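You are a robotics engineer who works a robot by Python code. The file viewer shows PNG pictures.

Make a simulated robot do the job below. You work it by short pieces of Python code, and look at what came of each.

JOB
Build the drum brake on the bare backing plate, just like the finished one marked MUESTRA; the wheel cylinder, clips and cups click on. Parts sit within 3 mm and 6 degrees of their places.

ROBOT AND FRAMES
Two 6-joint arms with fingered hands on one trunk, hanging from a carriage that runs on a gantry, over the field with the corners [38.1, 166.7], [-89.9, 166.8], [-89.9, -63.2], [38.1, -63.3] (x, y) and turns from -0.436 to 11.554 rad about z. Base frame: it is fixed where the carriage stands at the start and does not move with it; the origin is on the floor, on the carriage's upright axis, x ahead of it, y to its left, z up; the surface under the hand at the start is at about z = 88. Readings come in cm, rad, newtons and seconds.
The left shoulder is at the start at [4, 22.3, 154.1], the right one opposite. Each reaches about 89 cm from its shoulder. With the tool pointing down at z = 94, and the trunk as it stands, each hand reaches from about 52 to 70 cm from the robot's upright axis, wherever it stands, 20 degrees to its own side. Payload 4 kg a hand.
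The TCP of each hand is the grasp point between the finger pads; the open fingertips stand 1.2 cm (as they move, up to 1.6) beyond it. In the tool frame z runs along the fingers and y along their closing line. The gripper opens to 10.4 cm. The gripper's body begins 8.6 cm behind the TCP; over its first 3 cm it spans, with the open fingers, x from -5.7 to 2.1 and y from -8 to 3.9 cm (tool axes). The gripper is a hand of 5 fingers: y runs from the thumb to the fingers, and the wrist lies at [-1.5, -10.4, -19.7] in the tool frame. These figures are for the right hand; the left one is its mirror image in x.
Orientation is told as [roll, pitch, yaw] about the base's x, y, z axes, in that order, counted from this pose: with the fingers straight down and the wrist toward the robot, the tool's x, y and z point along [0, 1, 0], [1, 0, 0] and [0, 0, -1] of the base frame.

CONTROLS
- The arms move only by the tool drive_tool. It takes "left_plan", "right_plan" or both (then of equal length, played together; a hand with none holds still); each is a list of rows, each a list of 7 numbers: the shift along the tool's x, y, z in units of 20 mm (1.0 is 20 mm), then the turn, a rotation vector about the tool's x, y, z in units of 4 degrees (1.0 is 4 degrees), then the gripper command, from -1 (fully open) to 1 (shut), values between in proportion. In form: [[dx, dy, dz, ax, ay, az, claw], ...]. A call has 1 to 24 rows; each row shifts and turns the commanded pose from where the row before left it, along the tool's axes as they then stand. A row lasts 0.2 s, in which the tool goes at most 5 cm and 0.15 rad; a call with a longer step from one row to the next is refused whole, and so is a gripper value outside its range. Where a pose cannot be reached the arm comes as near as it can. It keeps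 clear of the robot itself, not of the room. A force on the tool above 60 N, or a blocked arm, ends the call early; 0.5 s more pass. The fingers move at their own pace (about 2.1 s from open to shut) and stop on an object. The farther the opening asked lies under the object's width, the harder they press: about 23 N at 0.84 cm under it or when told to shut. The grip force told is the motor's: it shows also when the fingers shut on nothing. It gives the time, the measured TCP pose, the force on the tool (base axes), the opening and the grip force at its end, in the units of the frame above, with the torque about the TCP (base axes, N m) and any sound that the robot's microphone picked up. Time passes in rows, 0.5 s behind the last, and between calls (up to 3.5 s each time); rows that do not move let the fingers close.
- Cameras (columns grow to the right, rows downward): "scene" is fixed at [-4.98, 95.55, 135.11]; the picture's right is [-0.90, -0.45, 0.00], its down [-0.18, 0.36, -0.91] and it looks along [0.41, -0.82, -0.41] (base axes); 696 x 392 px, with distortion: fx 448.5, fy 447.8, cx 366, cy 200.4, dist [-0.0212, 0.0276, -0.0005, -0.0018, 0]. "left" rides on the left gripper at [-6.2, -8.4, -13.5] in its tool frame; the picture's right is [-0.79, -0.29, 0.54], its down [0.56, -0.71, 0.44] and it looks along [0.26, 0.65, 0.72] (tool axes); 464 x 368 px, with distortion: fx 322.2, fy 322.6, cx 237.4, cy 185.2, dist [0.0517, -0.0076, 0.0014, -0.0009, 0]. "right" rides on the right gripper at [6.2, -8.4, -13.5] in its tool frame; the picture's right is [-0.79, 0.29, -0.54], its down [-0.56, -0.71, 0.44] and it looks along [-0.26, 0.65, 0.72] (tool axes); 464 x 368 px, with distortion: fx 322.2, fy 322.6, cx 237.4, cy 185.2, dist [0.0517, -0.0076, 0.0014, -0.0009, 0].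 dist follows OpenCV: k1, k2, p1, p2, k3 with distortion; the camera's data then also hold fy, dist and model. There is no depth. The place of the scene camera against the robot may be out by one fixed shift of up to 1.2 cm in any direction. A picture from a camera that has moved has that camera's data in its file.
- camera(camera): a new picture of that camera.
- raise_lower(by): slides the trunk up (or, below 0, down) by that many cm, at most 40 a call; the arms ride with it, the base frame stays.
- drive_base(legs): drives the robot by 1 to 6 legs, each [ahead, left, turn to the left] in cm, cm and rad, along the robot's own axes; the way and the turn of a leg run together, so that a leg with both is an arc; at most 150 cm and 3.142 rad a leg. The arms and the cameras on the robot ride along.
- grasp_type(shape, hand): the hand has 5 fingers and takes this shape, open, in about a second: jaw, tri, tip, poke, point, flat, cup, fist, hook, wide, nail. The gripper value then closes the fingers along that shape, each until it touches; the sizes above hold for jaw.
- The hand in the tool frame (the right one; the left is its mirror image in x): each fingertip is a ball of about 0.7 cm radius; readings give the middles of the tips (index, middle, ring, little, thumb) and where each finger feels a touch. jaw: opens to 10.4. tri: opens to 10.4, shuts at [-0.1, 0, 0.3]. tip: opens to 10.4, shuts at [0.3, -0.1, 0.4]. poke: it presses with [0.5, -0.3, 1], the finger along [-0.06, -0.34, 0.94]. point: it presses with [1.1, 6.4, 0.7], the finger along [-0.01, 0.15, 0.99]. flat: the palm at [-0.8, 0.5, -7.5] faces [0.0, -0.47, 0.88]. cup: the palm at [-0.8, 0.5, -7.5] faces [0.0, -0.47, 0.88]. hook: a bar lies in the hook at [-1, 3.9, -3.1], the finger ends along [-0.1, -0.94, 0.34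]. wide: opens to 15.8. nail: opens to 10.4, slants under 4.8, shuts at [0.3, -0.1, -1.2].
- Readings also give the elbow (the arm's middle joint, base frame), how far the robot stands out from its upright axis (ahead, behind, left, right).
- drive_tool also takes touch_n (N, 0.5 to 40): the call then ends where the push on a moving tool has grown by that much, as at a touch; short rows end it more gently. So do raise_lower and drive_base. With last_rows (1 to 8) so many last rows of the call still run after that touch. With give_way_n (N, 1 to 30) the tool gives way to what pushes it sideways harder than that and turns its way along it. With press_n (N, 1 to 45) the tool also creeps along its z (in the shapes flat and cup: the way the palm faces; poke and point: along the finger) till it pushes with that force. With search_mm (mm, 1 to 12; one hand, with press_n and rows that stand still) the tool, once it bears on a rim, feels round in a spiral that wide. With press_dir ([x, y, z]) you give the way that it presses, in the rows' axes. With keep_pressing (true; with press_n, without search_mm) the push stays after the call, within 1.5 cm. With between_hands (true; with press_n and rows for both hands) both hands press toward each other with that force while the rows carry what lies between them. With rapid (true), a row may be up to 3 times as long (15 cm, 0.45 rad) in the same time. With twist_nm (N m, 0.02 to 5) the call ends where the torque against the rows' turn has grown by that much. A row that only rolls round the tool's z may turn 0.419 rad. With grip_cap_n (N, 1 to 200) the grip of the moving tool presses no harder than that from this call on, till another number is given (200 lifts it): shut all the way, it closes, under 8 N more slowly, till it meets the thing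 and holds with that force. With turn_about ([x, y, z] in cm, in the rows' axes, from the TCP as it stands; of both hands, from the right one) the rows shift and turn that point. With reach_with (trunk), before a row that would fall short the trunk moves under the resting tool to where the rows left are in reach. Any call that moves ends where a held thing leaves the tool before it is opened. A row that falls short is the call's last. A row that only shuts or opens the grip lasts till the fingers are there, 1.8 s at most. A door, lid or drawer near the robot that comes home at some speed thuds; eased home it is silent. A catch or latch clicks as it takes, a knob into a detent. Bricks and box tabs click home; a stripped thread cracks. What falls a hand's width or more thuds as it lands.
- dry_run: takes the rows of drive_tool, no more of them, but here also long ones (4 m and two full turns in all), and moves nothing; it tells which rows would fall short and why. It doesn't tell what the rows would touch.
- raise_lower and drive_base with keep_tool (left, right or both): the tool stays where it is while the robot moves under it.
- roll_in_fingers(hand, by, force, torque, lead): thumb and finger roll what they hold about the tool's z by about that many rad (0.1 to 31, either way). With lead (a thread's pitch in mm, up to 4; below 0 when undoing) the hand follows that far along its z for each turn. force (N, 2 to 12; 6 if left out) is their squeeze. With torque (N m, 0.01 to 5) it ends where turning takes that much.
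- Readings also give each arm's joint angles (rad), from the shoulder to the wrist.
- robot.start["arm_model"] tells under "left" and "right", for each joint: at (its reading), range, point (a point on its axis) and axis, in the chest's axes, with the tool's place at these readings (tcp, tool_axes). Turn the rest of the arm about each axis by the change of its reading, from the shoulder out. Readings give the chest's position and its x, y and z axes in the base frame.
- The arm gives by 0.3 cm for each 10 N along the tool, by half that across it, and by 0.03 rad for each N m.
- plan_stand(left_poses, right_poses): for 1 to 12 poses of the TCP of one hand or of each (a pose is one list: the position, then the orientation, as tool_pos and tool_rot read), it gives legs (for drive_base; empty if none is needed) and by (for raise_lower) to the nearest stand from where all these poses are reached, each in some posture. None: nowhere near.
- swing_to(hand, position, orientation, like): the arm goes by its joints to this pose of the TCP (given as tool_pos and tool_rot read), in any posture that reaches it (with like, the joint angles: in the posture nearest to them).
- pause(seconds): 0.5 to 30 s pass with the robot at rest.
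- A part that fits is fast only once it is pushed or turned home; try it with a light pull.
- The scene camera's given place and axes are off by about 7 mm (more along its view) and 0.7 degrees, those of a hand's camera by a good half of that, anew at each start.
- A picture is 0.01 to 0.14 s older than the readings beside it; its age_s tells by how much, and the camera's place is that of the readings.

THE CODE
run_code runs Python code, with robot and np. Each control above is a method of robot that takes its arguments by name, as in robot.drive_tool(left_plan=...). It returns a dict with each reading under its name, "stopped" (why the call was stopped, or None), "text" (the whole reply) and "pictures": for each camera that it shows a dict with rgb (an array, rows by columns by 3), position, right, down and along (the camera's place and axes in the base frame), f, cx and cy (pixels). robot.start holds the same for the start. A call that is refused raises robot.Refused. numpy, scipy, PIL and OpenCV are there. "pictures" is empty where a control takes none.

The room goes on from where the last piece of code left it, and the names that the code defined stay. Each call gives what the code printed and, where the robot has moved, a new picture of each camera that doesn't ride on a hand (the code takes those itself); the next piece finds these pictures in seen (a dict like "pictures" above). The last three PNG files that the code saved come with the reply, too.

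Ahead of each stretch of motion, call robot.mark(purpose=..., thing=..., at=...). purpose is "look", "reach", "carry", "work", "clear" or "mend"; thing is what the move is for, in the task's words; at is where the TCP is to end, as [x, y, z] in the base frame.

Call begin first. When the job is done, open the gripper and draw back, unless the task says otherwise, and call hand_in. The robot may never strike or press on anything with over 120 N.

Request:
begin()

```text
The code runs in /workdir/runs/start0.
time_s: 0.0
left_tool_pos: [47.98, 19.71, 125.7]
left_tool_rot: [-0.009, -0.001, -0.006]
left_wrist_force: [0.3, -0.4, -0.8]
left_ft_torque: [-0.01, -0.01, 0.01]
left_finger_gap: 10.36
left_grasp_force: 0.2
left_shape: jaw
left_fingertips: [[-1.05, 5.8, 0.26], [1.08, 5.92, 0.5], [3.1, 5.9, 0.02], [5.47, 5.44, -1.8], [-0.07, -6.01, 0.22]]
left_joint angles: [0.321, 0.278, 0.0, 2.176, -2.861, 1.829, -2.976]
left_elbow: [16.99, 31.7, 123.78]
right_tool_pos: [53.79, -32.87, 124.42]
right_tool_rot: [-0.001, 0.001, 0.001]
right_wrist_force: [1.0, 0.2, -0.8]
right_ft_torque: [0.0, 0.02, 0.0]
right_finger_gap: 10.36
right_grasp_force: 0.1
right_shape: jaw
right_fingertips: [[1.15, 5.85, 0.27], [-1.0, 5.84, 0.44], [-3.11, 5.93, 0.07], [-5.54, 5.49, -1.87], [0.0, -5.85, 0.26]]
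right_joint angles: [-0.874, 2.44, 0.0, 1.965, 0.093, -0.358, 2.353]
right_elbow: [26.24, -44.47, 168.58]
trunk travel left (down, up): [-71.4, 8.6]
robot x, y, heading: [0.26, 0.06, 0.0]
stands out: [61.4, 9.4, 37.9, 52.1]
chest position: [0.01, 0.04, 154.16]
chest axes: [[1.0, 0.0, 0.0], [0.0, 1.0, 0.0], [0.0, 0.0, 1.0]]
at 0 s; pictures: scene
```

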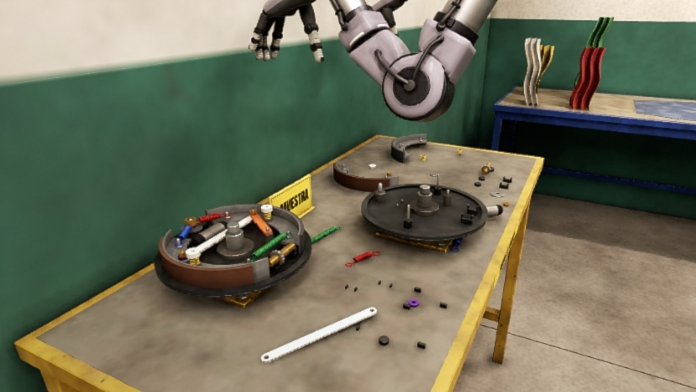

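```python
from PIL import Image
import cv2, json
print(robot.start.keys())
print(robot.start['arm_model'])
def save(img,name,scale=1):
    im=Image.fromarray(img)
    if scale!=1: im=im.resize((int(im.width*scale),int(im.height*scale)),Image.LANCZOS)
    im.save(name)
P={}
for c in ['scene','left','right']:
    r=robot.camera(camera=c)
    p=r['pictures'][c]; P[c]=p
    print(c,{k:v for k,v in p.items() if k!='rgb'})
    save(p['rgb'],f'{c}0.png',2.5 if c=='scene' else 2)
```

```text
dict_keys(['stopped', 'text', 'time_s', 'left_tool_pos', 'left_tool_rot', 'left_wrist_force', 'left_ft_torque', 'left_finger_gap', 'left_grasp_force', 'left_shape', 'left_fingertips', 'left_joint angles', 'left_elbow', 'right_tool_pos', 'right_tool_rot', 'right_wrist_force', 'right_ft_torque', 'right_finger_gap', 'right_grasp_force', 'right_shape', 'right_fingertips', 'right_joint angles', 'right_elbow', 'trunk travel left (down, up)', 'robot x, y, heading', 'stands out', 'chest position', 'chest axes', 'pictures', 'arm_model'])
{'left': {'at': [0.32149, 0.27716, 0.0, 2.1766, -2.86007, 1.82945, -2.97648], 'range': [[-1.15192, 2.96706], [-0.40143, 2.56563], [0.0, 0.0], [0.03491, 2.51327], [-2.86234, 2.86234], [-2.00713, 2.00713], [-3.00197, 3.00197]], 'point': [[4.0, 15.24, 0.0], [4.0, 22.3, 0.0], [7.14, 25.12, -9.42], [17.33, 31.72, -30.45], [25.72, 30.86, -24.47], [37.61, 21.41, -8.67], [40.92, 21.36, -13.06]], 'axis': [[0.0, -1.0, 0.0], [0.9488, 0.0, 0.316], [0.0, 0.0, 0.0], [0.0865, -0.9618, -0.2596], [-0.6069, 0.1558, -0.7793], [0.1365, 0.9865, 0.0909], [-0.6017, 0.0096, 0.7987]], 'slides': [False, False, False, False, False, False, False], 'tcp': [48.05, 19.7, -28.38], 'tool_axes': [[0.0053, 1.0, -0.0081], [1.0, -0.0053, -0.0001], [-0.0002, -0.0081, -1.0]]}, 'right': {'at': [-0.87441,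 2.4391, 0.0, 1.96559, 0.09338, -0.35762, 2.35218], 'range': [[-1.15192, 2.96706], [-0.40143, 2.56563], [0.0, 0.0], [0.03491, 2.51327], [-2.86234, 2.86234], [-2.00713, 2.00713], [-3.00197, 3.00197]], 'point': [[4.0, -15.23, 0.0], [4.0, -22.3, 0.0], [10.05, -28.97, 5.06], [26.09, -44.53, 14.53], [32.1, -43.88, 6.14], [43.35, -34.26, -10.01], [46.66, -34.26, -14.41]], 'axis': [[0.0, -1.0, 0.0], [-0.6414, 0.0, 0.7672], [0.0, 0.0, 0.0], [0.4957, 0.7632, 0.4144], [0.3669, 0.2485, -0.8965], [0.5669, 0.7043, 0.4273], [0.6018, 0.0001, -0.7986]], 'slides': [False, False, False, False, False, False, False], 'tcp': [53.8, -32.76, -29.74], 'tool_axes': [[-0.0002, 1.0, 0.0], [1.0, 0.0002, 0.0], [0.0, 0.0, -1.0]]}}
scene {'position': array([ -4.98,  95.55, 135.11]), 'right': array([-0.8952, -0.4457,  0.    ]), 'down': array([-0.1809,  0.3633, -0.9139]), 'along': array([ 0.4074, -0.8181, -0.4058]), 'f': 448.5, 'cx': 366.0, 'cy': 200.4, 'fy': 447.8, 'dist': array([-0.0212,  0.0276, -0.0005, -0.0018,  0.    ]), 'model': 'radial', 'age_s': 0.108}
left {'position': array([ 39.6 ,  13.68, 139.28]), 'right': array([-0.2916, -0.7921, -0.5362]), 'down': array([-0.7041,  0.5572, -0.4403]), 'along': array([ 0.6475,  0.2491, -0.7201]), 'f': 322.2, 'cx': 237.4, 'cy': 185.2, 'fy': 322.6, 'dist': array([ 0.0517, -0.0076,  0.0014, -0.0009,  0.    ]), 'model': 'radial', 'age_s': 0.09}
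right {'position': array([ 45.44, -26.54, 137.85]), 'right': array([ 0.2885, -0.789 ,  0.5425]), 'down': array([-0.7064, -0.5579, -0.4355]), 'along': array([ 0.6463, -0.2576, -0.7184]), 'f': 322.2, 'cx': 237.4, 'cy': 185.2, 'fy': 322.6, 'dist': array([ 0.0517, -0.0076,  0.0014, -0.0009,  0.    ]), 'model': 'radial', 'age_s': 0.096}
at 0 s; pictures: scene0.png, left0.png, right0.png
```

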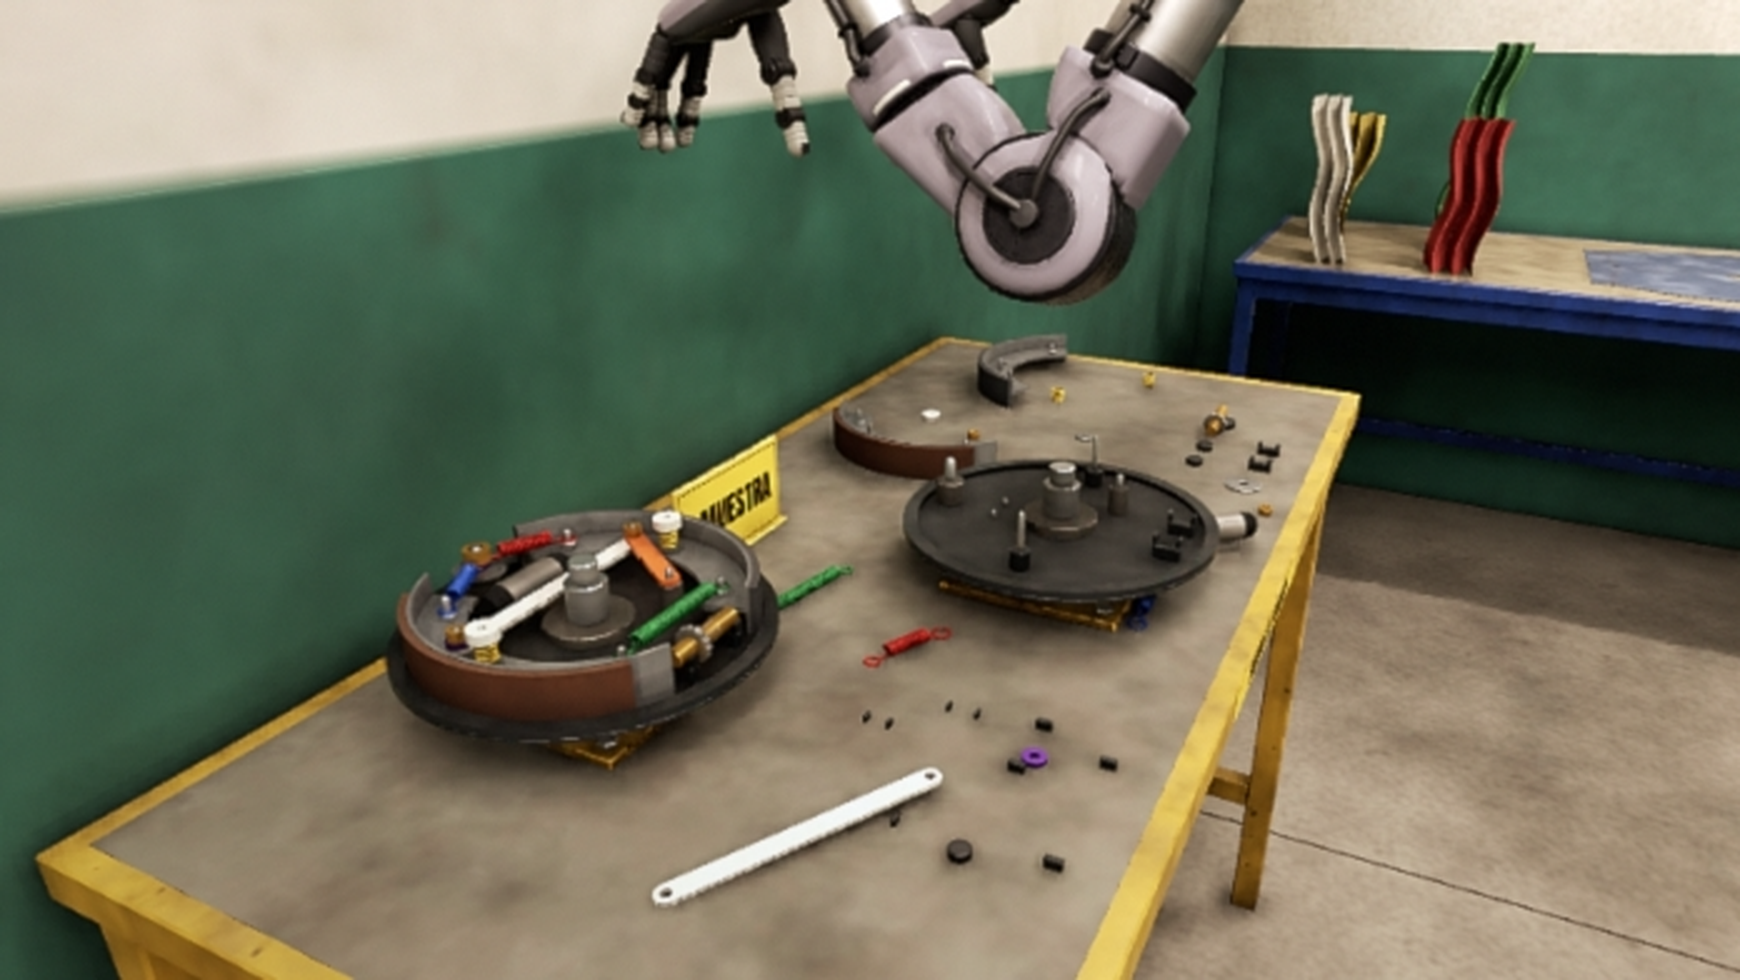

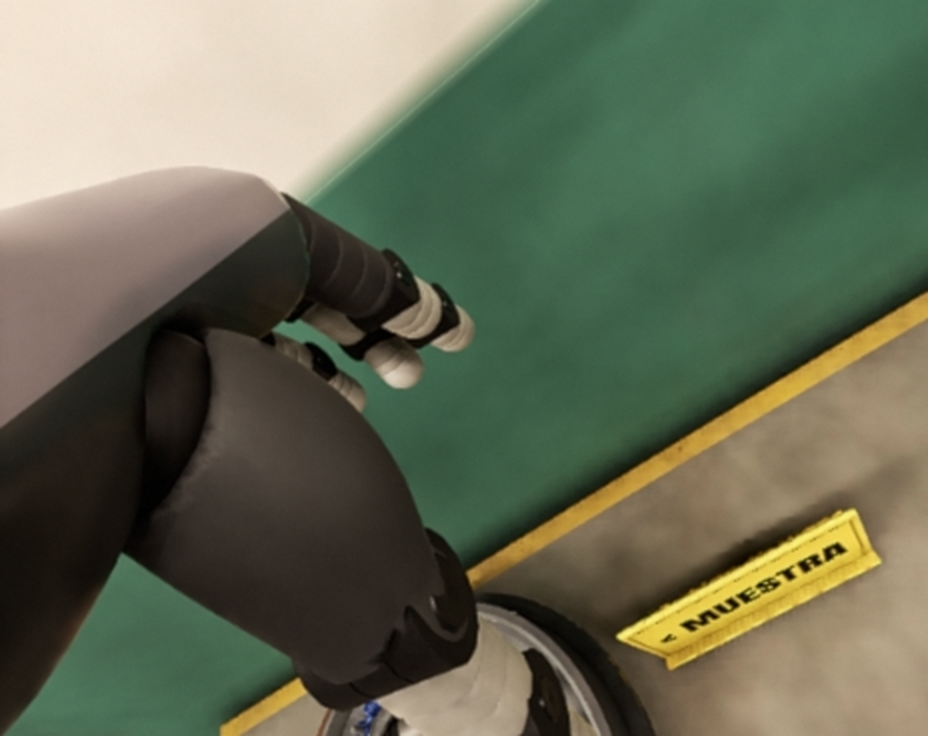

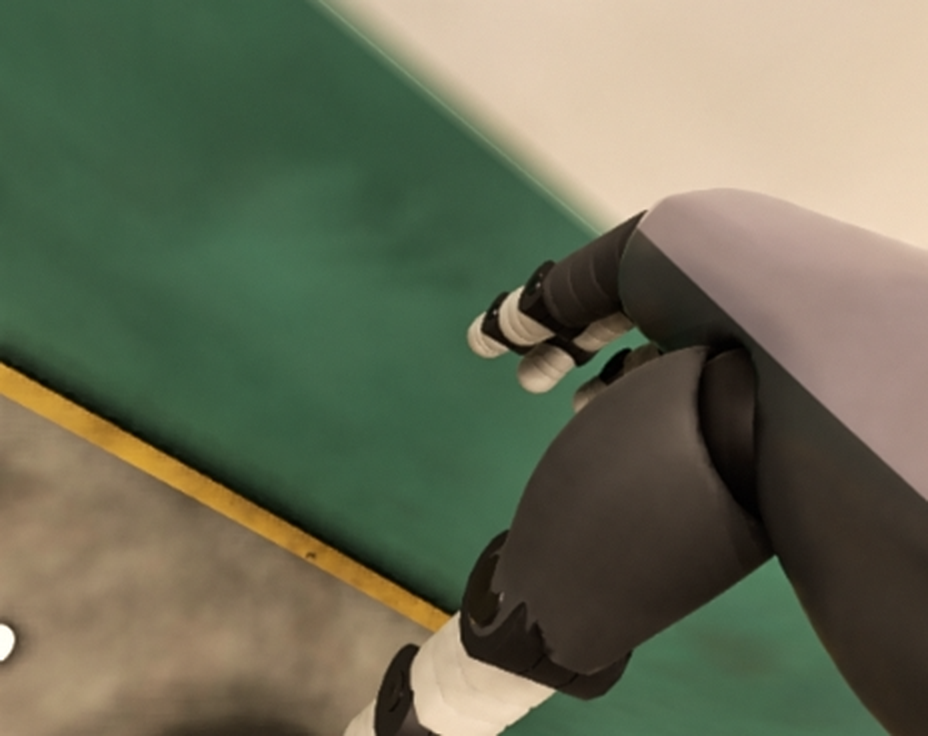

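```python
from scipy.spatial.transform import Rotation as Rot
def Kof(p): return np.array([[p['f'],0,p['cx']],[0,p.get('fy',p['f']),p['cy']],[0,0,1.]])
def Rof(p): return np.array([p['right'],p['down'],p['along']],float)
def ray(p,uv):
    n=cv2.undistortPoints(np.array(uv,float).reshape(-1,1,2),Kof(p),np.array(p['dist'],float)).reshape(-1,2)
    d=np.c_[n,np.ones(len(n))]@Rof(p)
    return d/np.linalg.norm(d,axis=1,keepdims=True)
def onz(p,uv,z):
    d=ray(p,uv); o=np.array(p['position'],float)
    t=(z-o[2])/d[:,2]
    return (o+d*t[:,None]).squeeze()
def proj(p,X):
    X=np.array(X,float).reshape(-1,3)
    c=(X-p['position'])@Rof(p).T
    uv,_=cv2.projectPoints(c,np.zeros(3),np.zeros(3),Kof(p),np.array(p['dist'],float))
    return uv.reshape(-1,2).squeeze()
def crop(p,x0,y0,x1,y1,s,name,grid=10):
    img=p['rgb'] if isinstance(p,dict) else p
    im=cv2.resize(img[y0:y1,x0:x1],None,fx=s,fy=s,interpolation=cv2.INTER_CUBIC)
    im=np.ascontiguousarray(im)
    if grid:
        for x in range((x0+grid-1)//grid*grid,x1,grid):
            X=int((x-x0+.5)*s); cv2.line(im,(X,0),(X,8),(0,255,255),1)
            if x%(2*grid)==0: cv2.putText(im,str(x),(X-12,20),0,0.4,(0,255,255),1)
        for y in range((y0+grid-1)//grid*grid,y1,grid):
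            Y=int((y-y0+.5)*s); cv2.line(im,(0,Y),(8,Y),(0,255,255),1)
            if y%(2*grid)==0: cv2.putText(im,str(y),(10,Y+4),0,0.4,(0,255,255),1)
    Image.fromarray(im).save(name)
S0=P['scene']
crop(S0,145,190,325,315,8,'a.png')
crop(S0,325,125,550,265,7,'b.png')
crop(S0,250,215,480,375,6,'c.png')
for n,uv in dict(c1=(16,343),c2=(378,136),c3=(543,159),e=(440,392),muestra=(233,262),bare=(425,215),strutA=(266,357),strutB=(373,311),shoe1=(360,185),shoe2=(402,155),red=(363,257),green=(325,235),purple=(413,303),cyl=(495,210),adj=(487,169),cup=(372,166)).items():
    print(n,onz(S0,uv,88).round(1))
```

```text
c1 [65.8 71.5 88. ]
c2 [ 65.3 -56.   88. ]
c3 [  5.2 -55.4  88. ]
e [ 5.7 52.1 88. ]
muestra [52.4 39.2 88. ]
bare [25.7  2.  88. ]
strutA [30.3 57.2 88. ]
strutB [21.  40.7 88. ]
shoe1 [48.6 -8.2 88. ]
shoe2 [ 48.3 -38.5  88. ]
red [30.3 26.  88. ]
green [42.  21.5 88. ]
purple [15.8 35.7 88. ]
cyl [11.1 -8.4 88. ]
adj [ 19.6 -37.4  88. ]
cup [ 52.5 -24.1  88. ]
at 0 s; pictures: a.png, b.png, c.png
```

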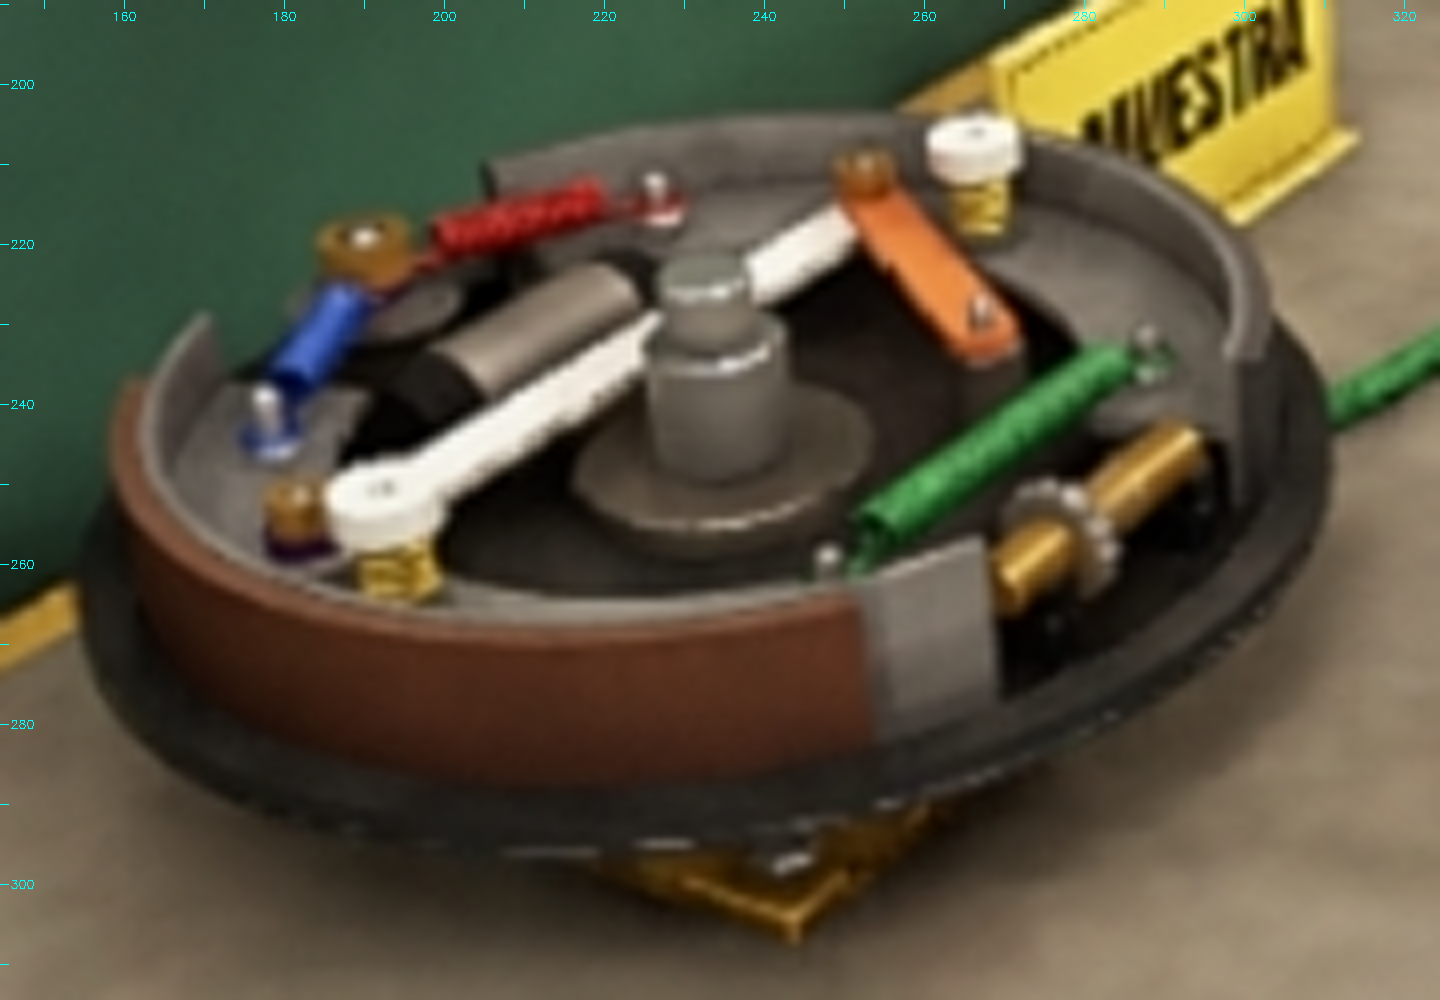

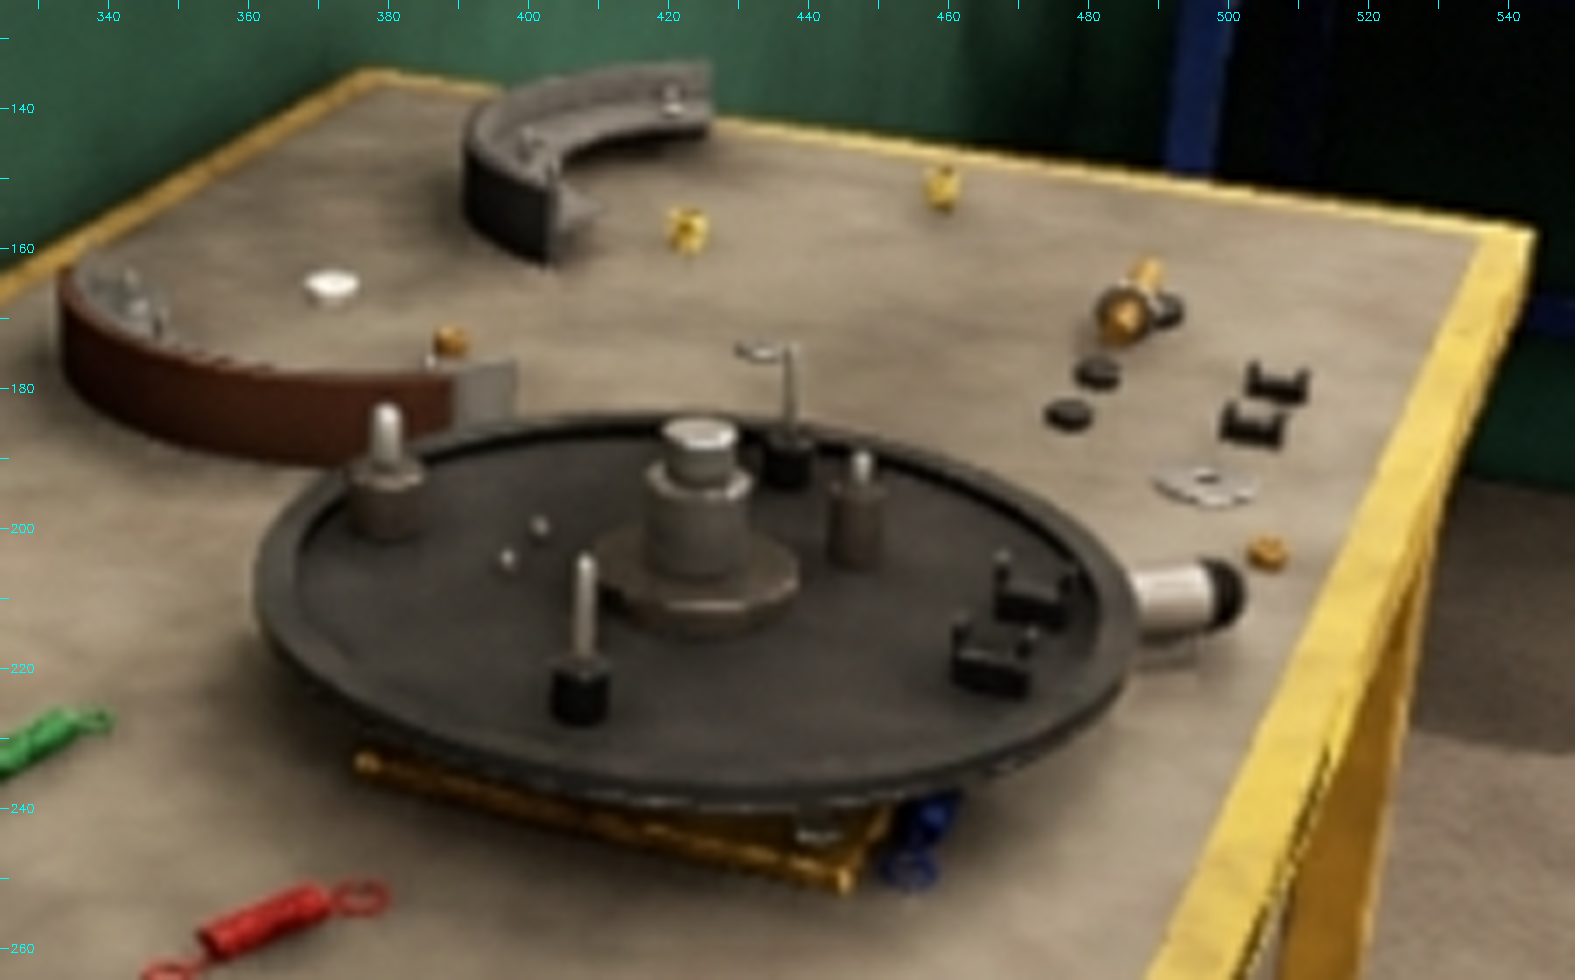

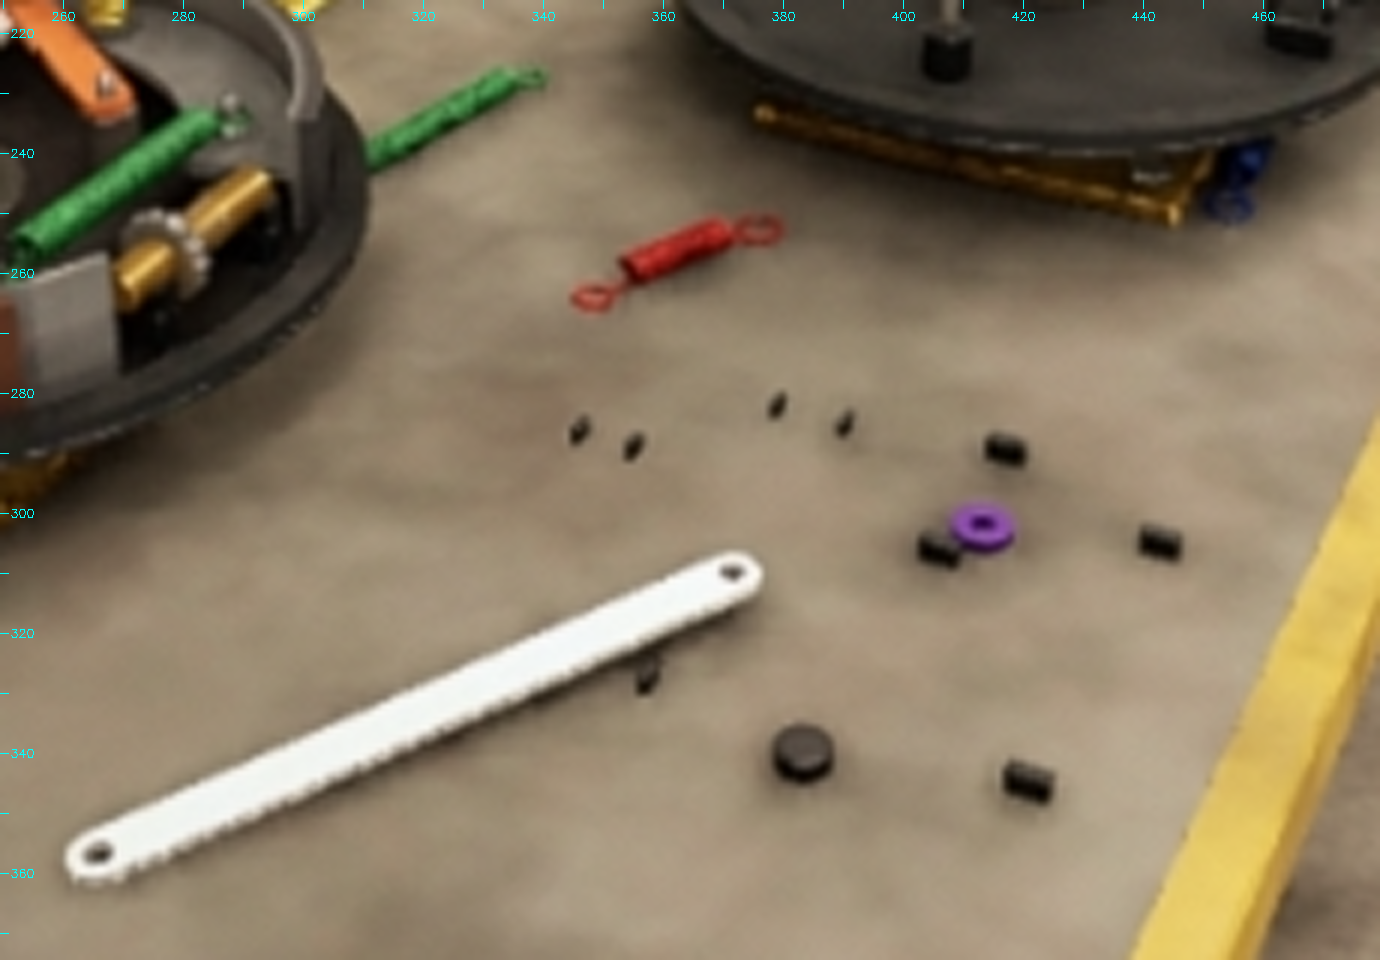

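```python
from scipy.optimize import least_squares
AM=robot.start['arm_model']
R0=np.array([[0,1,0],[1,0,0],[0,0,-1.]]).T   # columns tool axes
def rpy2R(rpy): return Rot.from_euler('xyz',rpy).as_matrix()@R0
def R2rpy(R): return Rot.from_matrix(R@R0.T).as_euler('xyz')
def rod(a,t):
    K=np.array([[0,-a[2],a[1]],[a[2],0,-a[0]],[-a[1],a[0],0]])
    return np.eye(3)+np.sin(t)*K+(1-np.cos(t))*K@K
JI=[0,1,3,4,5,6]
_M={h:dict(at=np.array(AM[h]['at']),pt=np.array(AM[h]['point']),ax=np.array([np.array(a)/max(np.linalg.norm(a),1e-9) for a in AM[h]['axis']]),tcp=np.array(AM[h]['tcp']),R=Rot.from_matrix(np.array(AM[h]['tool_axes']).T).as_matrix(),rng=np.array(AM[h]['range'])) for h in AM}
def fk(h,q,full=False):
    m=_M[h]; R=np.eye(3); t=np.zeros(3); pts=[]; axs=[]
    for i in JI:
        pts.append(R@m['pt'][i]+t); axs.append(R@m['ax'][i])
        Ri=rod(m['ax'][i],q[i]-m['at'][i]); ti=m['pt'][i]-Ri@m['pt'][i]
        t=R@ti+t; R=R@Ri
    p=R@m['tcp']+t; Rt=R@m['R']
    return (p,Rt,np.array(pts),np.array(axs)) if full else (p,Rt)
def ik(h,p,R,q0,it=60,clip=True):
    q=np.array(q0,float); rng=_M[h]['rng']
    for k in range(it):
        pp,RR,pts,axs=fk(h,q,True)
        e=np.r_[(p-pp)/30,Rot.from_matrix(R@RR.T).as_rotvec()]
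        if np.linalg.norm(e)<1e-4: break
        J=np.r_[np.cross(axs,pp-pts).T/30,axs.T]
        dq=J.T@np.linalg.solve(J@J.T+1e-4*np.eye(6),e)
        dq*=min(1,0.4/np.abs(dq).max())
        q[JI]+=dq
        if clip: q=np.clip(q,rng[:,0],rng[:,1])
    return q,np.linalg.norm(e)
def margin(h,q):
    rng=_M[h]['rng']; return np.minimum(q-rng[:,0],rng[:,1]-q)[JI].min()
def allik(h,p,R,n=30):
    rs=np.random.RandomState(0); rng=_M[h]['rng']; out=[]
    for k in range(n):
        q,e=ik(h,np.array(p,float),R,rs.uniform(rng[:,0],rng[:,1]),it=40)
        if e<1e-3 and not any(np.abs(q-o).max()<0.05 for o in out): out.append(q)
    return out
st=robot.start
for h in ['left','right']:
    p,R=fk(h,st[h+'_joint angles']); print(p+st['chest position'],R2rpy(R))
import time
t=time.time()
for pos in [(55,-20,-60),(45,-20,-45),(55,-20,-30),(40,-10,-55),(55,0,-45)]:
  for yaw in [-60,-30,0,30,60,90,120]:
    s=allik('right',pos,rpy2R([0,0,np.radians(yaw)]),12)
    print(pos,yaw,[(q.round(2).tolist(),round(margin('right',q),2)) for q in s])
print(time.time()-t)
```

```text
[ 48.06771547  19.79429403 125.74137936] [-0.00714241  0.00061517 -0.00381229]
[ 53.85832434 -32.72314084 124.45924142] [-0.00073079 -0.00122262  0.00017008]
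(55, -20, -60) -60 [([0.38, -0.26, 0.0, 0.78, -0.97, -1.07, 1.56], np.float64(0.14))]
(55, -20, -60) -30 [([0.25, -0.22, 0.0, 1.03, -0.74, -0.82, 0.91], np.float64(0.18))]
(55, -20, -60) 0 [([0.22, -0.14, 0.0, 1.19, -0.19, -0.76, 0.08], np.float64(0.26))]
(55, -20, -60) 30 [([0.29, 0.18, 0.0, 0.98, -2.45, 0.8, 2.24], np.float64(0.41)), ([0.28, -0.03, 0.0, 1.2, 0.34, -0.94, -0.65], np.float64(0.37))]
(55, -20, -60) 60 [([0.48, 0.2, 0.0, 0.65, -2.23, 1.03, 1.58], np.float64(0.6)), ([0.44, 0.04, 0.0, 1.0, 0.65, -1.17, -1.24], np.float64(0.45))]
(55, -20, -60) 90 []
(55, -20, -60) 120 []
(45, -20, -45) -60 []
(45, -20, -45) -30 []
(45, -20, -45) 0 [([-0.05, -0.29, 0.0, 2.0, -0.23, -1.29, -0.13], np.float64(0.11))]
(45, -20, -45) 30 [([0.01, 0.36, 0.0, 1.85, -2.5, 1.24, 2.71], np.float64(0.29)), ([-0.0, -0.07, 0.0, 2.03, 0.25, -1.46, -0.5], np.float64(0.33))]
(45, -20, -45) 60 [([0.1, 0.08, 0.0, 1.94, 0.63, -1.65, -0.86], np.float64(0.36))]
(45, -20, -45) 90 [([0.28, 0.32, 0.0, 1.43, -2.18, 1.71, 1.62], np.float64(0.3)), ([0.25, 0.11, 0.0, 1.77, 0.81, -1.91, -1.27], np.float64(0.1))]
(45, -20, -45) 120 []
(55, -20, -30) -60 []
(55, -20, -30) -30 []
(55, -20, -30) 0 [([0.43, -0.26, 0.0, 1.91, -0.26, -1.68, -0.09], np.float64(0.14))]
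(55, -20, -30) 30 [([0.47, 0.32, 0.0, 1.74, -2.51, 1.61, 2.78], np.float64(0.22)), ([0.46, -0.07, 0.0, 1.93, 0.25, -1.81, -0.38], np.float64(0.2))]
(55, -20, -30) 60 [([0.57, 0.33, 0.0, 1.5, -2.26, 1.71, 2.26], np.float64(0.3)), ([0.55, 0.08, 0.0, 1.81, 0.67, -1.92, -0.7], np.float64(0.08))]
(55, -20, -30) 90 []
(55, -20, -30) 120 []
(40, -10, -55) -60 []
(40, -10, -55) -30 []
(40, -10, -55) 0 []
(40, -10, -55) 30 [([-0.18, 0.0, 0.0, 1.75, -2.78, 1.02, 2.52], np.float64(0.08)), ([-0.18, -0.4, 0.0, 1.83, 0.01, -1.11, -0.71], np.float64(0.0))]
(40, -10, -55) 60 [([-0.05, 0.07, 0.0, 1.58, -2.48, 1.23, 1.98], np.float64(0.38)), ([-0.06, -0.25, 0.0, 1.79, 0.32, -1.41, -1.11], np.float64(0.15))]
(40, -10, -55) 90 [([0.1, 0.07, 0.0, 1.39, -2.42, 1.52, 1.52], np.float64(0.44)), ([0.09, -0.19, 0.0, 1.64, 0.46, -1.7, -1.49], np.float64(0.21))]
(40, -10, -55) 120 [([0.26, 0.03, 0.0, 1.21, -2.55, 1.8, 1.07], np.float64(0.21))]
(55, 0, -45) -60 []
(55, 0, -45) -30 []
(55, 0, -45) 0 []
(55, 0, -45) 30 []
(55, 0, -45) 60 [([0.43, -0.16, 0.0, 1.28, -2.74, 1.36, 2.12], np.float64(0.12))]
(55, 0, -45) 90 [([0.59, -0.34, 0.0, 1.16, 0.35, -1.66, -1.34], np.float64(0.06)), ([0.61, -0.13, 0.0, 0.96, -2.6, 1.53, 1.63], np.float64(0.26))]
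(55, 0, -45) 120 [([0.88, -0.14, 0.0, 0.49, -2.64, 1.64, 1.13], np.float64(0.22))]
10.428112745285034
at 0 s; pictures: none, as the robot has not moved
```

```python
def rodv(a,t):
    K=np.array([[0,-a[2],a[1]],[a[2],0,-a[0]],[-a[1],a[0],0]])
    return np.eye(3)+np.sin(t)[:,None,None]*K+(1-np.cos(t))[:,None,None]*(K@K)
def fkv(h,Q):
    m=_M[h]; n=len(Q); R=np.tile(np.eye(3),(n,1,1)); t=np.zeros((n,3)); pts=[];axs=[]
    for i in JI:
        pts.append(R@m['pt'][i]+t); axs.append(R@m['ax'][i])
        Ri=rodv(m['ax'][i],Q[:,i]-m['at'][i]); ti=m['pt'][i]-Ri@m['pt'][i]
        t=np.einsum('nij,nj->ni',R,ti)+t; R=R@Ri
    return R@m['tcp']+t,R@m['R'],np.stack(pts,1),np.stack(axs,1)
def ikv(h,Pp,Rr,q0,it=30):
    Pp=np.array(Pp,float); n=len(Pp); Q=np.array(np.broadcast_to(q0,(n,7)),float); rng=_M[h]['rng']
    Rr=np.broadcast_to(Rr,(n,3,3))
    for k in range(it):
        pp,RR,pts,axs=fkv(h,Q)
        e=np.c_[(Pp-pp)/30,Rot.from_matrix(Rr@RR.transpose(0,2,1)).as_rotvec()]
        J=np.concatenate([np.cross(axs,pp[:,None]-pts)/30,axs],2).transpose(0,2,1)
        dq=(J.transpose(0,2,1)@np.linalg.solve(J@J.transpose(0,2,1)+2e-4*np.eye(6),e[...,None]))[...,0]
        dq*=np.minimum(1,0.3/np.maximum(np.abs(dq).max(1),1e-9))[:,None]
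        Q[:,JI]+=dq; Q=np.clip(Q,rng[:,0],rng[:,1])
    err=np.linalg.norm(e,axis=1)
    mg=np.minimum(Q-rng[:,0],rng[:,1]-Q)[:,JI].min(1)
    sv=np.linalg.svd(J,compute_uv=False)[:,-1]
    return Q,err,mg,sv
import matplotlib; matplotlib.use('Agg'); import matplotlib.pyplot as plt
fam={'A':[0.2,0.0,0,1.4,0.3,-1.1,-0.5],'B':[0.25,0.25,0,1.2,-2.3,1.1,1.9],'C':[-0.874,2.3,0,1.8,0.093,-0.4,2.3]}
xs=np.arange(10,80,3.);ys=np.arange(-70,25,3.)
XX,YY=np.meshgrid(xs,ys)
yaws=[-60,-30,0,30,60,90,120]
cfg=[('A',-60),('A',-48),('B',-55),('C',-45),('C',-33)]
fig,ax=plt.subplots(len(cfg),len(yaws),figsize=(18,14))
for i,(f,z) in enumerate(cfg):
    for j,yw in enumerate(yaws):
        Q,e,mg,sv=ikv('right',np.c_[XX.ravel(),YY.ravel(),np.full(XX.size,z)],rpy2R([0,0,np.radians(yw)]),fam[f],25)
        v=np.where(e<2e-3,np.minimum(mg,sv*3),np.nan).reshape(XX.shape)
        ax[i,j].pcolormesh(xs,ys,v,vmin=0,vmax=.5); ax[i,j].set_title(f'{f} z{z} yaw{yw}'); ax[i,j].grid(); ax[i,j].set_aspect(1)
plt.tight_layout(); plt.savefig('ws.png',dpi=90)
```

```text
Traceback (most recent call last):
  File "code4", line 26, in <module>
    import matplotlib; matplotlib.use('Agg'); import matplotlib.pyplot as plt
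    ^^^^^^^^^^^^^^^^^
ModuleNotFoundError: No module named 'matplotlib'
at 0 s; pictures: none, as the robot has not moved
```

```python
fam={'A':[0.2,0.0,0,1.4,0.3,-1.1,-0.5],'B':[0.25,0.25,0,1.2,-2.3,1.1,1.9],'C':[-0.874,2.3,0,1.8,0.093,-0.4,2.3]}
xs=np.arange(10,80,3.);ys=np.arange(-70,25,3.)
XX,YY=np.meshgrid(xs,ys)
yaws=[-60,-30,0,30,60,90,120]
cfg=[('A',-60),('A',-48),('B',-55),('C',-45),('C',-33)]
rows=[]
for i,(f,z) in enumerate(cfg):
    row=[]
    for j,yw in enumerate(yaws):
        Q,e,mg,sv=ikv('right',np.c_[XX.ravel(),YY.ravel(),np.full(XX.size,z)],rpy2R([0,0,np.radians(yw)]),fam[f],25)
        v=np.minimum(mg,sv*3).reshape(XX.shape); ok=(e<2e-3).reshape(XX.shape)
        im=cv2.applyColorMap(np.clip(v/.5*255,0,255).astype(np.uint8),cv2.COLORMAP_VIRIDIS)[...,::-1].copy(); im[~ok]=255
        im=cv2.resize(im[::-1],None,fx=8,fy=8,interpolation=cv2.INTER_NEAREST)
        for x in (20,40,60): X=int((x-8.5)/3*8); cv2.line(im,(X,0),(X,999),(200,0,0),1)
        for y in (-60,-40,-20,0): Y=int(im.shape[0]-(y+71.5)/3*8); cv2.line(im,(0,Y),(999,Y),(200,0,0),1)
        cv2.putText(im,f'{f} z{z} yaw{yw}',(5,15),0,.5,(0,0,0),1); im[:2]=0; im[:,:2]=0
        row.append(im)
    rows.append(np.hstack(row))
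Image.fromarray(np.vstack(rows)).save('ws.png')
```

```text
at 0 s; pictures: ws.png
```

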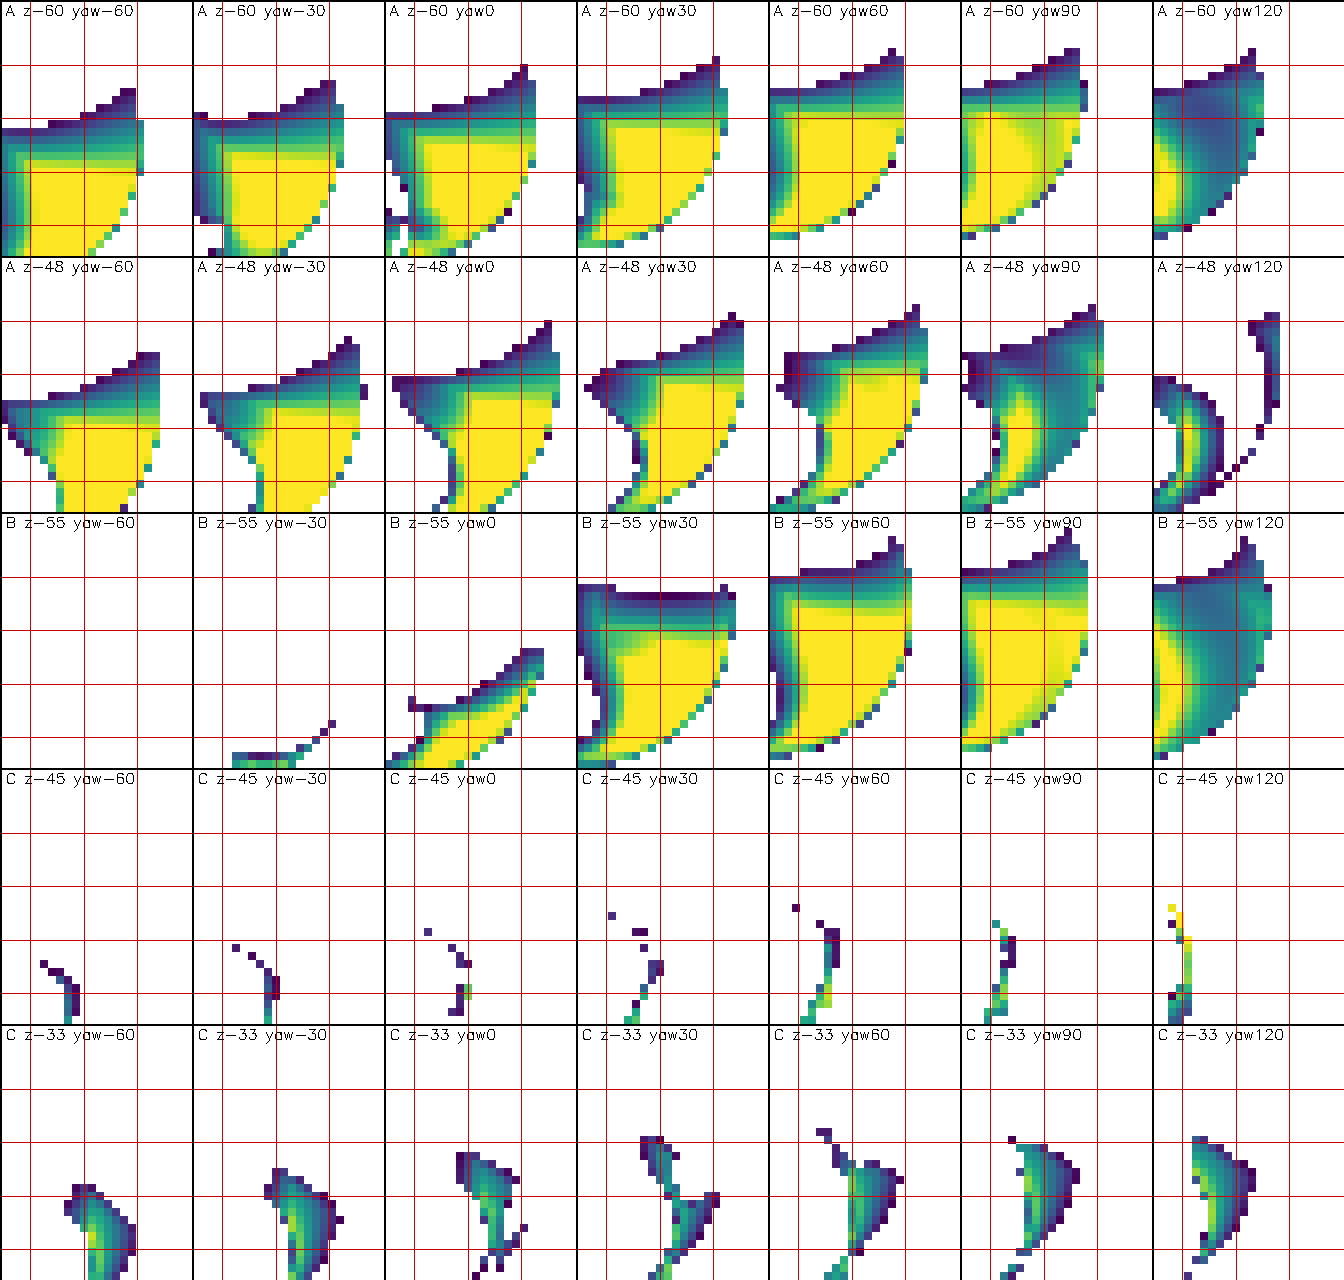

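```python
import pickle
S=dict(robot.start)
LOG=[]
def upd(r,show=False):
    global S
    for k,v in r.items():
        if k!='pictures': S[k]=v
    LOG.append({k:v for k,v in r.items() if k!='pictures'})
    if show: print(r['text'])
    elif r.get('stopped'): print('STOPPED:',r['stopped'])
    return r
def ortho(R):
    u,_,v=np.linalg.svd(R); return u@v
def pose(h): return np.array(S[h+'_tool_pos'],float),rpy2R(S[h+'_tool_rot'])
MNT={}
for h in ['left','right']:
    p,R=pose(h); MNT[h]=(R.T@(P[h]['position']-p),ortho(Rof(P[h])@R))   # cam pos in tool, rows=cam axes in tool
    print(h,MNT[h][0].round(3),MNT[h][1].round(4))
def camfrom(h,p,R,m=None):
    t,A=(m or MNT)[h]; c={k:P[h][k] for k in ['f','fy','cx','cy','dist']}
    Rc=A@R.T; c.update(position=p+R@t,right=Rc[0],down=Rc[1],along=Rc[2]); return c
QA={'right':np.array(fam['A'])}
# mirror signs
for sg in [[1,1,1,1,-1,1,-1],[1,1,1,1,-1,-1,-1],[1,1,1,1,1,1,1]]:
    print(sg,fk('left',QA['right']*sg)[0].round(1),fk('right',QA['right'])[0].round(1))
def lookpose(h,C,T,uv,chest,heading=0,q0=None):
    t,A=MNT[h]; c=P[h]
    d=np.array([(uv[0]-c['cx'])/c['f'],(uv[1]-c['cy'])/c['f'],1])@A; d/=np.linalg.norm(d)
    w=np.array(T,float)-C; w/=np.linalg.norm(w)
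    Rb=Rot.align_vectors([w],[d])[0].as_matrix()
    an=np.radians(np.arange(0,360,10)); Rs=rodv(w,an)@Rb
    ps=np.array(C)-Rs@t
    H=rod([0,0,1],heading)
    Q,e,mg,sv=ikv(h,(ps-chest)@H,H.T@Rs,QA[h] if q0 is None else q0,30)
    sc=np.where(e<2e-3,np.minimum(mg,3*sv),-1)
    return [(round(sc[i],2),ps[i].round(1),R2rpy(Rs[i]).round(2),Q[i].round(2)) for i in np.argsort(-sc)[:4]]
```

```text
left [ -6.202  -8.33  -13.533] [[-0.789  -0.2874  0.543 ]
 [ 0.5569 -0.7078  0.4346]
 [ 0.2595  0.6453  0.7185]]
right [  6.325  -8.357 -13.428] [[-0.7898  0.2872 -0.542 ]
 [-0.5567 -0.7066  0.4368]
 [-0.2575  0.6467  0.7179]]
[1, 1, 1, 1, -1, 1, -1] [ 53.2  31.5 -53.9] [ 52.  -22.3 -57.4]
[1, 1, 1, 1, -1, -1, -1] [ 56.3  19.9 -16.2] [ 52.  -22.3 -57.4]
[1, 1, 1, 1, 1, 1, 1] [ 52.   22.3 -57.4] [ 52.  -22.3 -57.4]
at 0 s; pictures: none, as the robot has not moved
```

```python
QA['left']=QA['right'].copy()
for h in ['left','right']:
    R=_M[h]['R']; p=_M[h]['tcp']+[0,0,154.13]
    print(h,(R.T@(P[h]['position']-p)).round(3),ortho(Rof(P[h])@R).round(4))
# plate centres from scene
for z in (91,92,93,94): print(z,onz(S0,[(232,251),(424,211)],z).round(1).tolist())
ch=np.array([-15,10,154.])
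for C in [(26,45,120),(38,45,124),(44,25,118),(44,64,118)]:
    print(C)
    for o in lookpose('left',np.array(C,float),(46.5,45,95),(335,225),ch+[(C[0]-26)*.7,(C[1]-45)*.7,0]): print('  ',o)
for C,T in [((5,-15,128),(25,-15,88)),((10,5,125),(23,10,92))]:
    print(C)
    for o in lookpose('right',np.array(C,float),T,(140,225),ch): print('  ',o)
```

```text
left [ -6.174  -8.42  -13.479] [[-0.7893 -0.2873  0.5426]
 [ 0.557  -0.7069  0.4359]
 [ 0.2584  0.6463  0.718 ]]
right [  6.222  -8.359 -13.46 ] [[-0.789   0.2884 -0.5425]
 [-0.5577 -0.7066  0.4355]
 [-0.2577  0.6462  0.7183]]
91 [[51.7, 39.8, 91.0], [24.7, 6.1, 91.0]]
92 [[50.4, 41.0, 92.0], [24.0, 8.1, 92.0]]
93 [[49.1, 42.3, 93.0], [23.3, 10.1, 93.0]]
94 [[47.9, 43.6, 94.0], [22.6, 12.1, 94.0]]
(26, 45, 120)
   (np.float64(0.76), array([ 37.3,  49.9, 108.1]), array([-0.09, -0.22, -0.01]), array([-0.03,  0.48,  0.  ,  1.75,  0.5 , -0.83,  0.09]))
   (np.float64(0.76), array([ 36.6,  50. , 107.6]), array([-0.2 , -0.21,  0.15]), array([-0.06,  0.48,  0.  ,  1.75,  0.45, -0.79,  0.3 ]))
   (np.float64(0.76), array([ 37.9,  49.6, 108.7]), array([ 0.02, -0.21, -0.17]), array([ 0.01,  0.47,  0.  ,  1.75,  0.54, -0.89, -0.1 ]))
   (np.float64(0.76), array([ 35.9,  50. , 107. ]), array([-0.31, -0.19,  0.31]), array([-0.1 ,  0.47,  0.  ,  1.75,  0.39, -0.75,  0.5 ]))
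(38, 45, 124)
   (np.float64(0.68), array([ 41.1,  49.8, 107.9]), array([-0.25,  0.22,  0.5 ]), array([ 0.03,  0.47,  0.  ,  1.8 ,  0.4 , -1.33,  0.71]))
   (np.float64(0.67), array([ 40.3,  49.4, 107.7]), array([-0.29,  0.24,  0.66]), array([-0.  ,  0.46,  0.  ,  1.83,  0.35, -1.33,  0.9 ]))
   (np.float64(0.67), array([ 41.9,  50. , 108.2]), array([-0.2 ,  0.2 ,  0.34]), array([ 0.08,  0.47,  0.  ,  1.76,  0.45, -1.34,  0.52]))
   (np.float64(0.66), array([ 42.7,  50. , 108.4]), array([-0.15,  0.18,  0.19]), array([ 0.13,  0.46,  0.  ,  1.72,  0.48, -1.35,  0.32]))
(44, 25, 118)
   (np.float64(0.51), array([ 44.5,  39.4, 108.9]), array([0.52, 0.05, 0.54]), array([ 0.17,  0.11,  0.  ,  1.57, -0.58, -1.43,  0.34]))
   (np.float64(0.51), array([ 45.3,  39.5, 109. ]), array([0.59, 0.15, 0.42]), array([ 0.22,  0.11,  0.  ,  1.54, -0.55, -1.43,  0.16]))
   (np.float64(0.51), array([ 43.6,  39.3, 108.7]), array([ 0.44, -0.03,  0.67]), array([ 0.13,  0.11,  0.  ,  1.61, -0.62, -1.42,  0.53]))
   (np.float64(0.5), array([ 46.2,  39.4, 109. ]), array([0.64, 0.25, 0.3 ]), array([ 0.26,  0.1 ,  0.  ,  1.49, -0.52, -1.44, -0.02]))
(44, 64, 118)
   (np.float64(0.67), array([ 43. ,  57. , 102.5]), array([-0.88,  0.74,  0.28]), array([ 0.13,  0.54,  0.  ,  1.39,  1.18, -1.33,  0.69]))
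   (np.float64(0.67), array([ 42.3,  56.6, 102.7]), array([-0.85,  0.85,  0.44]), array([ 0.08,  0.54,  0.  ,  1.47,  1.14, -1.34,  0.91]))
   (np.float64(0.66), array([ 43.8,  57.3, 102.3]), array([-0.89,  0.63,  0.14]), array([ 0.19,  0.53,  0.  ,  1.31,  1.21, -1.34,  0.47]))
   (np.float64(0.66), array([ 41.7,  56.1, 103.1]), array([-0.77,  0.95,  0.63]), array([ 0.04,  0.55,  0.  ,  1.54,  1.11, -1.35,  1.13]))
(5, -15, 128)
   (np.float64(0.02), array([ 16.7, -13.5, 115.7]), array([-0.42,  0.44,  1.4 ]), array([-0.19, -0.38,  0.  ,  2.48, -0.15, -1.91, -1.84]))
   (np.float64(0.01), array([ 16.9, -14.4, 115.8]), array([-0.4 ,  0.36,  1.25]), array([-0.2 , -0.27,  0.  ,  2.5 , -0.03, -1.91, -1.57]))
   (np.float64(0.0), array([  7.6, -15.6, 111.2]), array([ 0.61,  0.46, -1.45]), array([-0.85, -0.33,  0.  ,  2.51, -0.28, -1.08,  1.53]))
   (np.float64(0.0), array([  7.8, -16.5, 111.3]), array([ 0.6 ,  0.39, -1.3 ]), array([-0.86, -0.21,  0.  ,  2.51, -0.23, -1.07,  1.46]))
(10, 5, 125)
   (np.float64(-1.0), array([ 11.9,  10.4, 108.9]), array([ 0.29,  0.83, -2.3 ]), array([-1.12, -0.4 ,  0.  ,  2.09, -2.36,  0.07,  2.83]))
   (np.float64(-1.0), array([ 12.4,  11. , 109.2]), array([ 0.2 ,  0.86, -2.53]), array([-1.13, -0.4 ,  0.  ,  2.11, -2.73, -0.01,  3.  ]))
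   (np.float64(-1.0), array([ 13. ,  11.6, 109.6]), array([ 0.1 ,  0.87, -2.77]), array([-0.57, -0.4 ,  0.  ,  2.44, -0.47, -1.21, -3.  ]))
   (np.float64(-1.0), array([ 13.8,  12. , 109.9]), array([-0.01,  0.86, -3.01]), array([-0.52, -0.4 ,  0.  ,  2.44, -0.53, -1.23, -3.  ]))
at 0 s; pictures: none, as the robot has not moved
```

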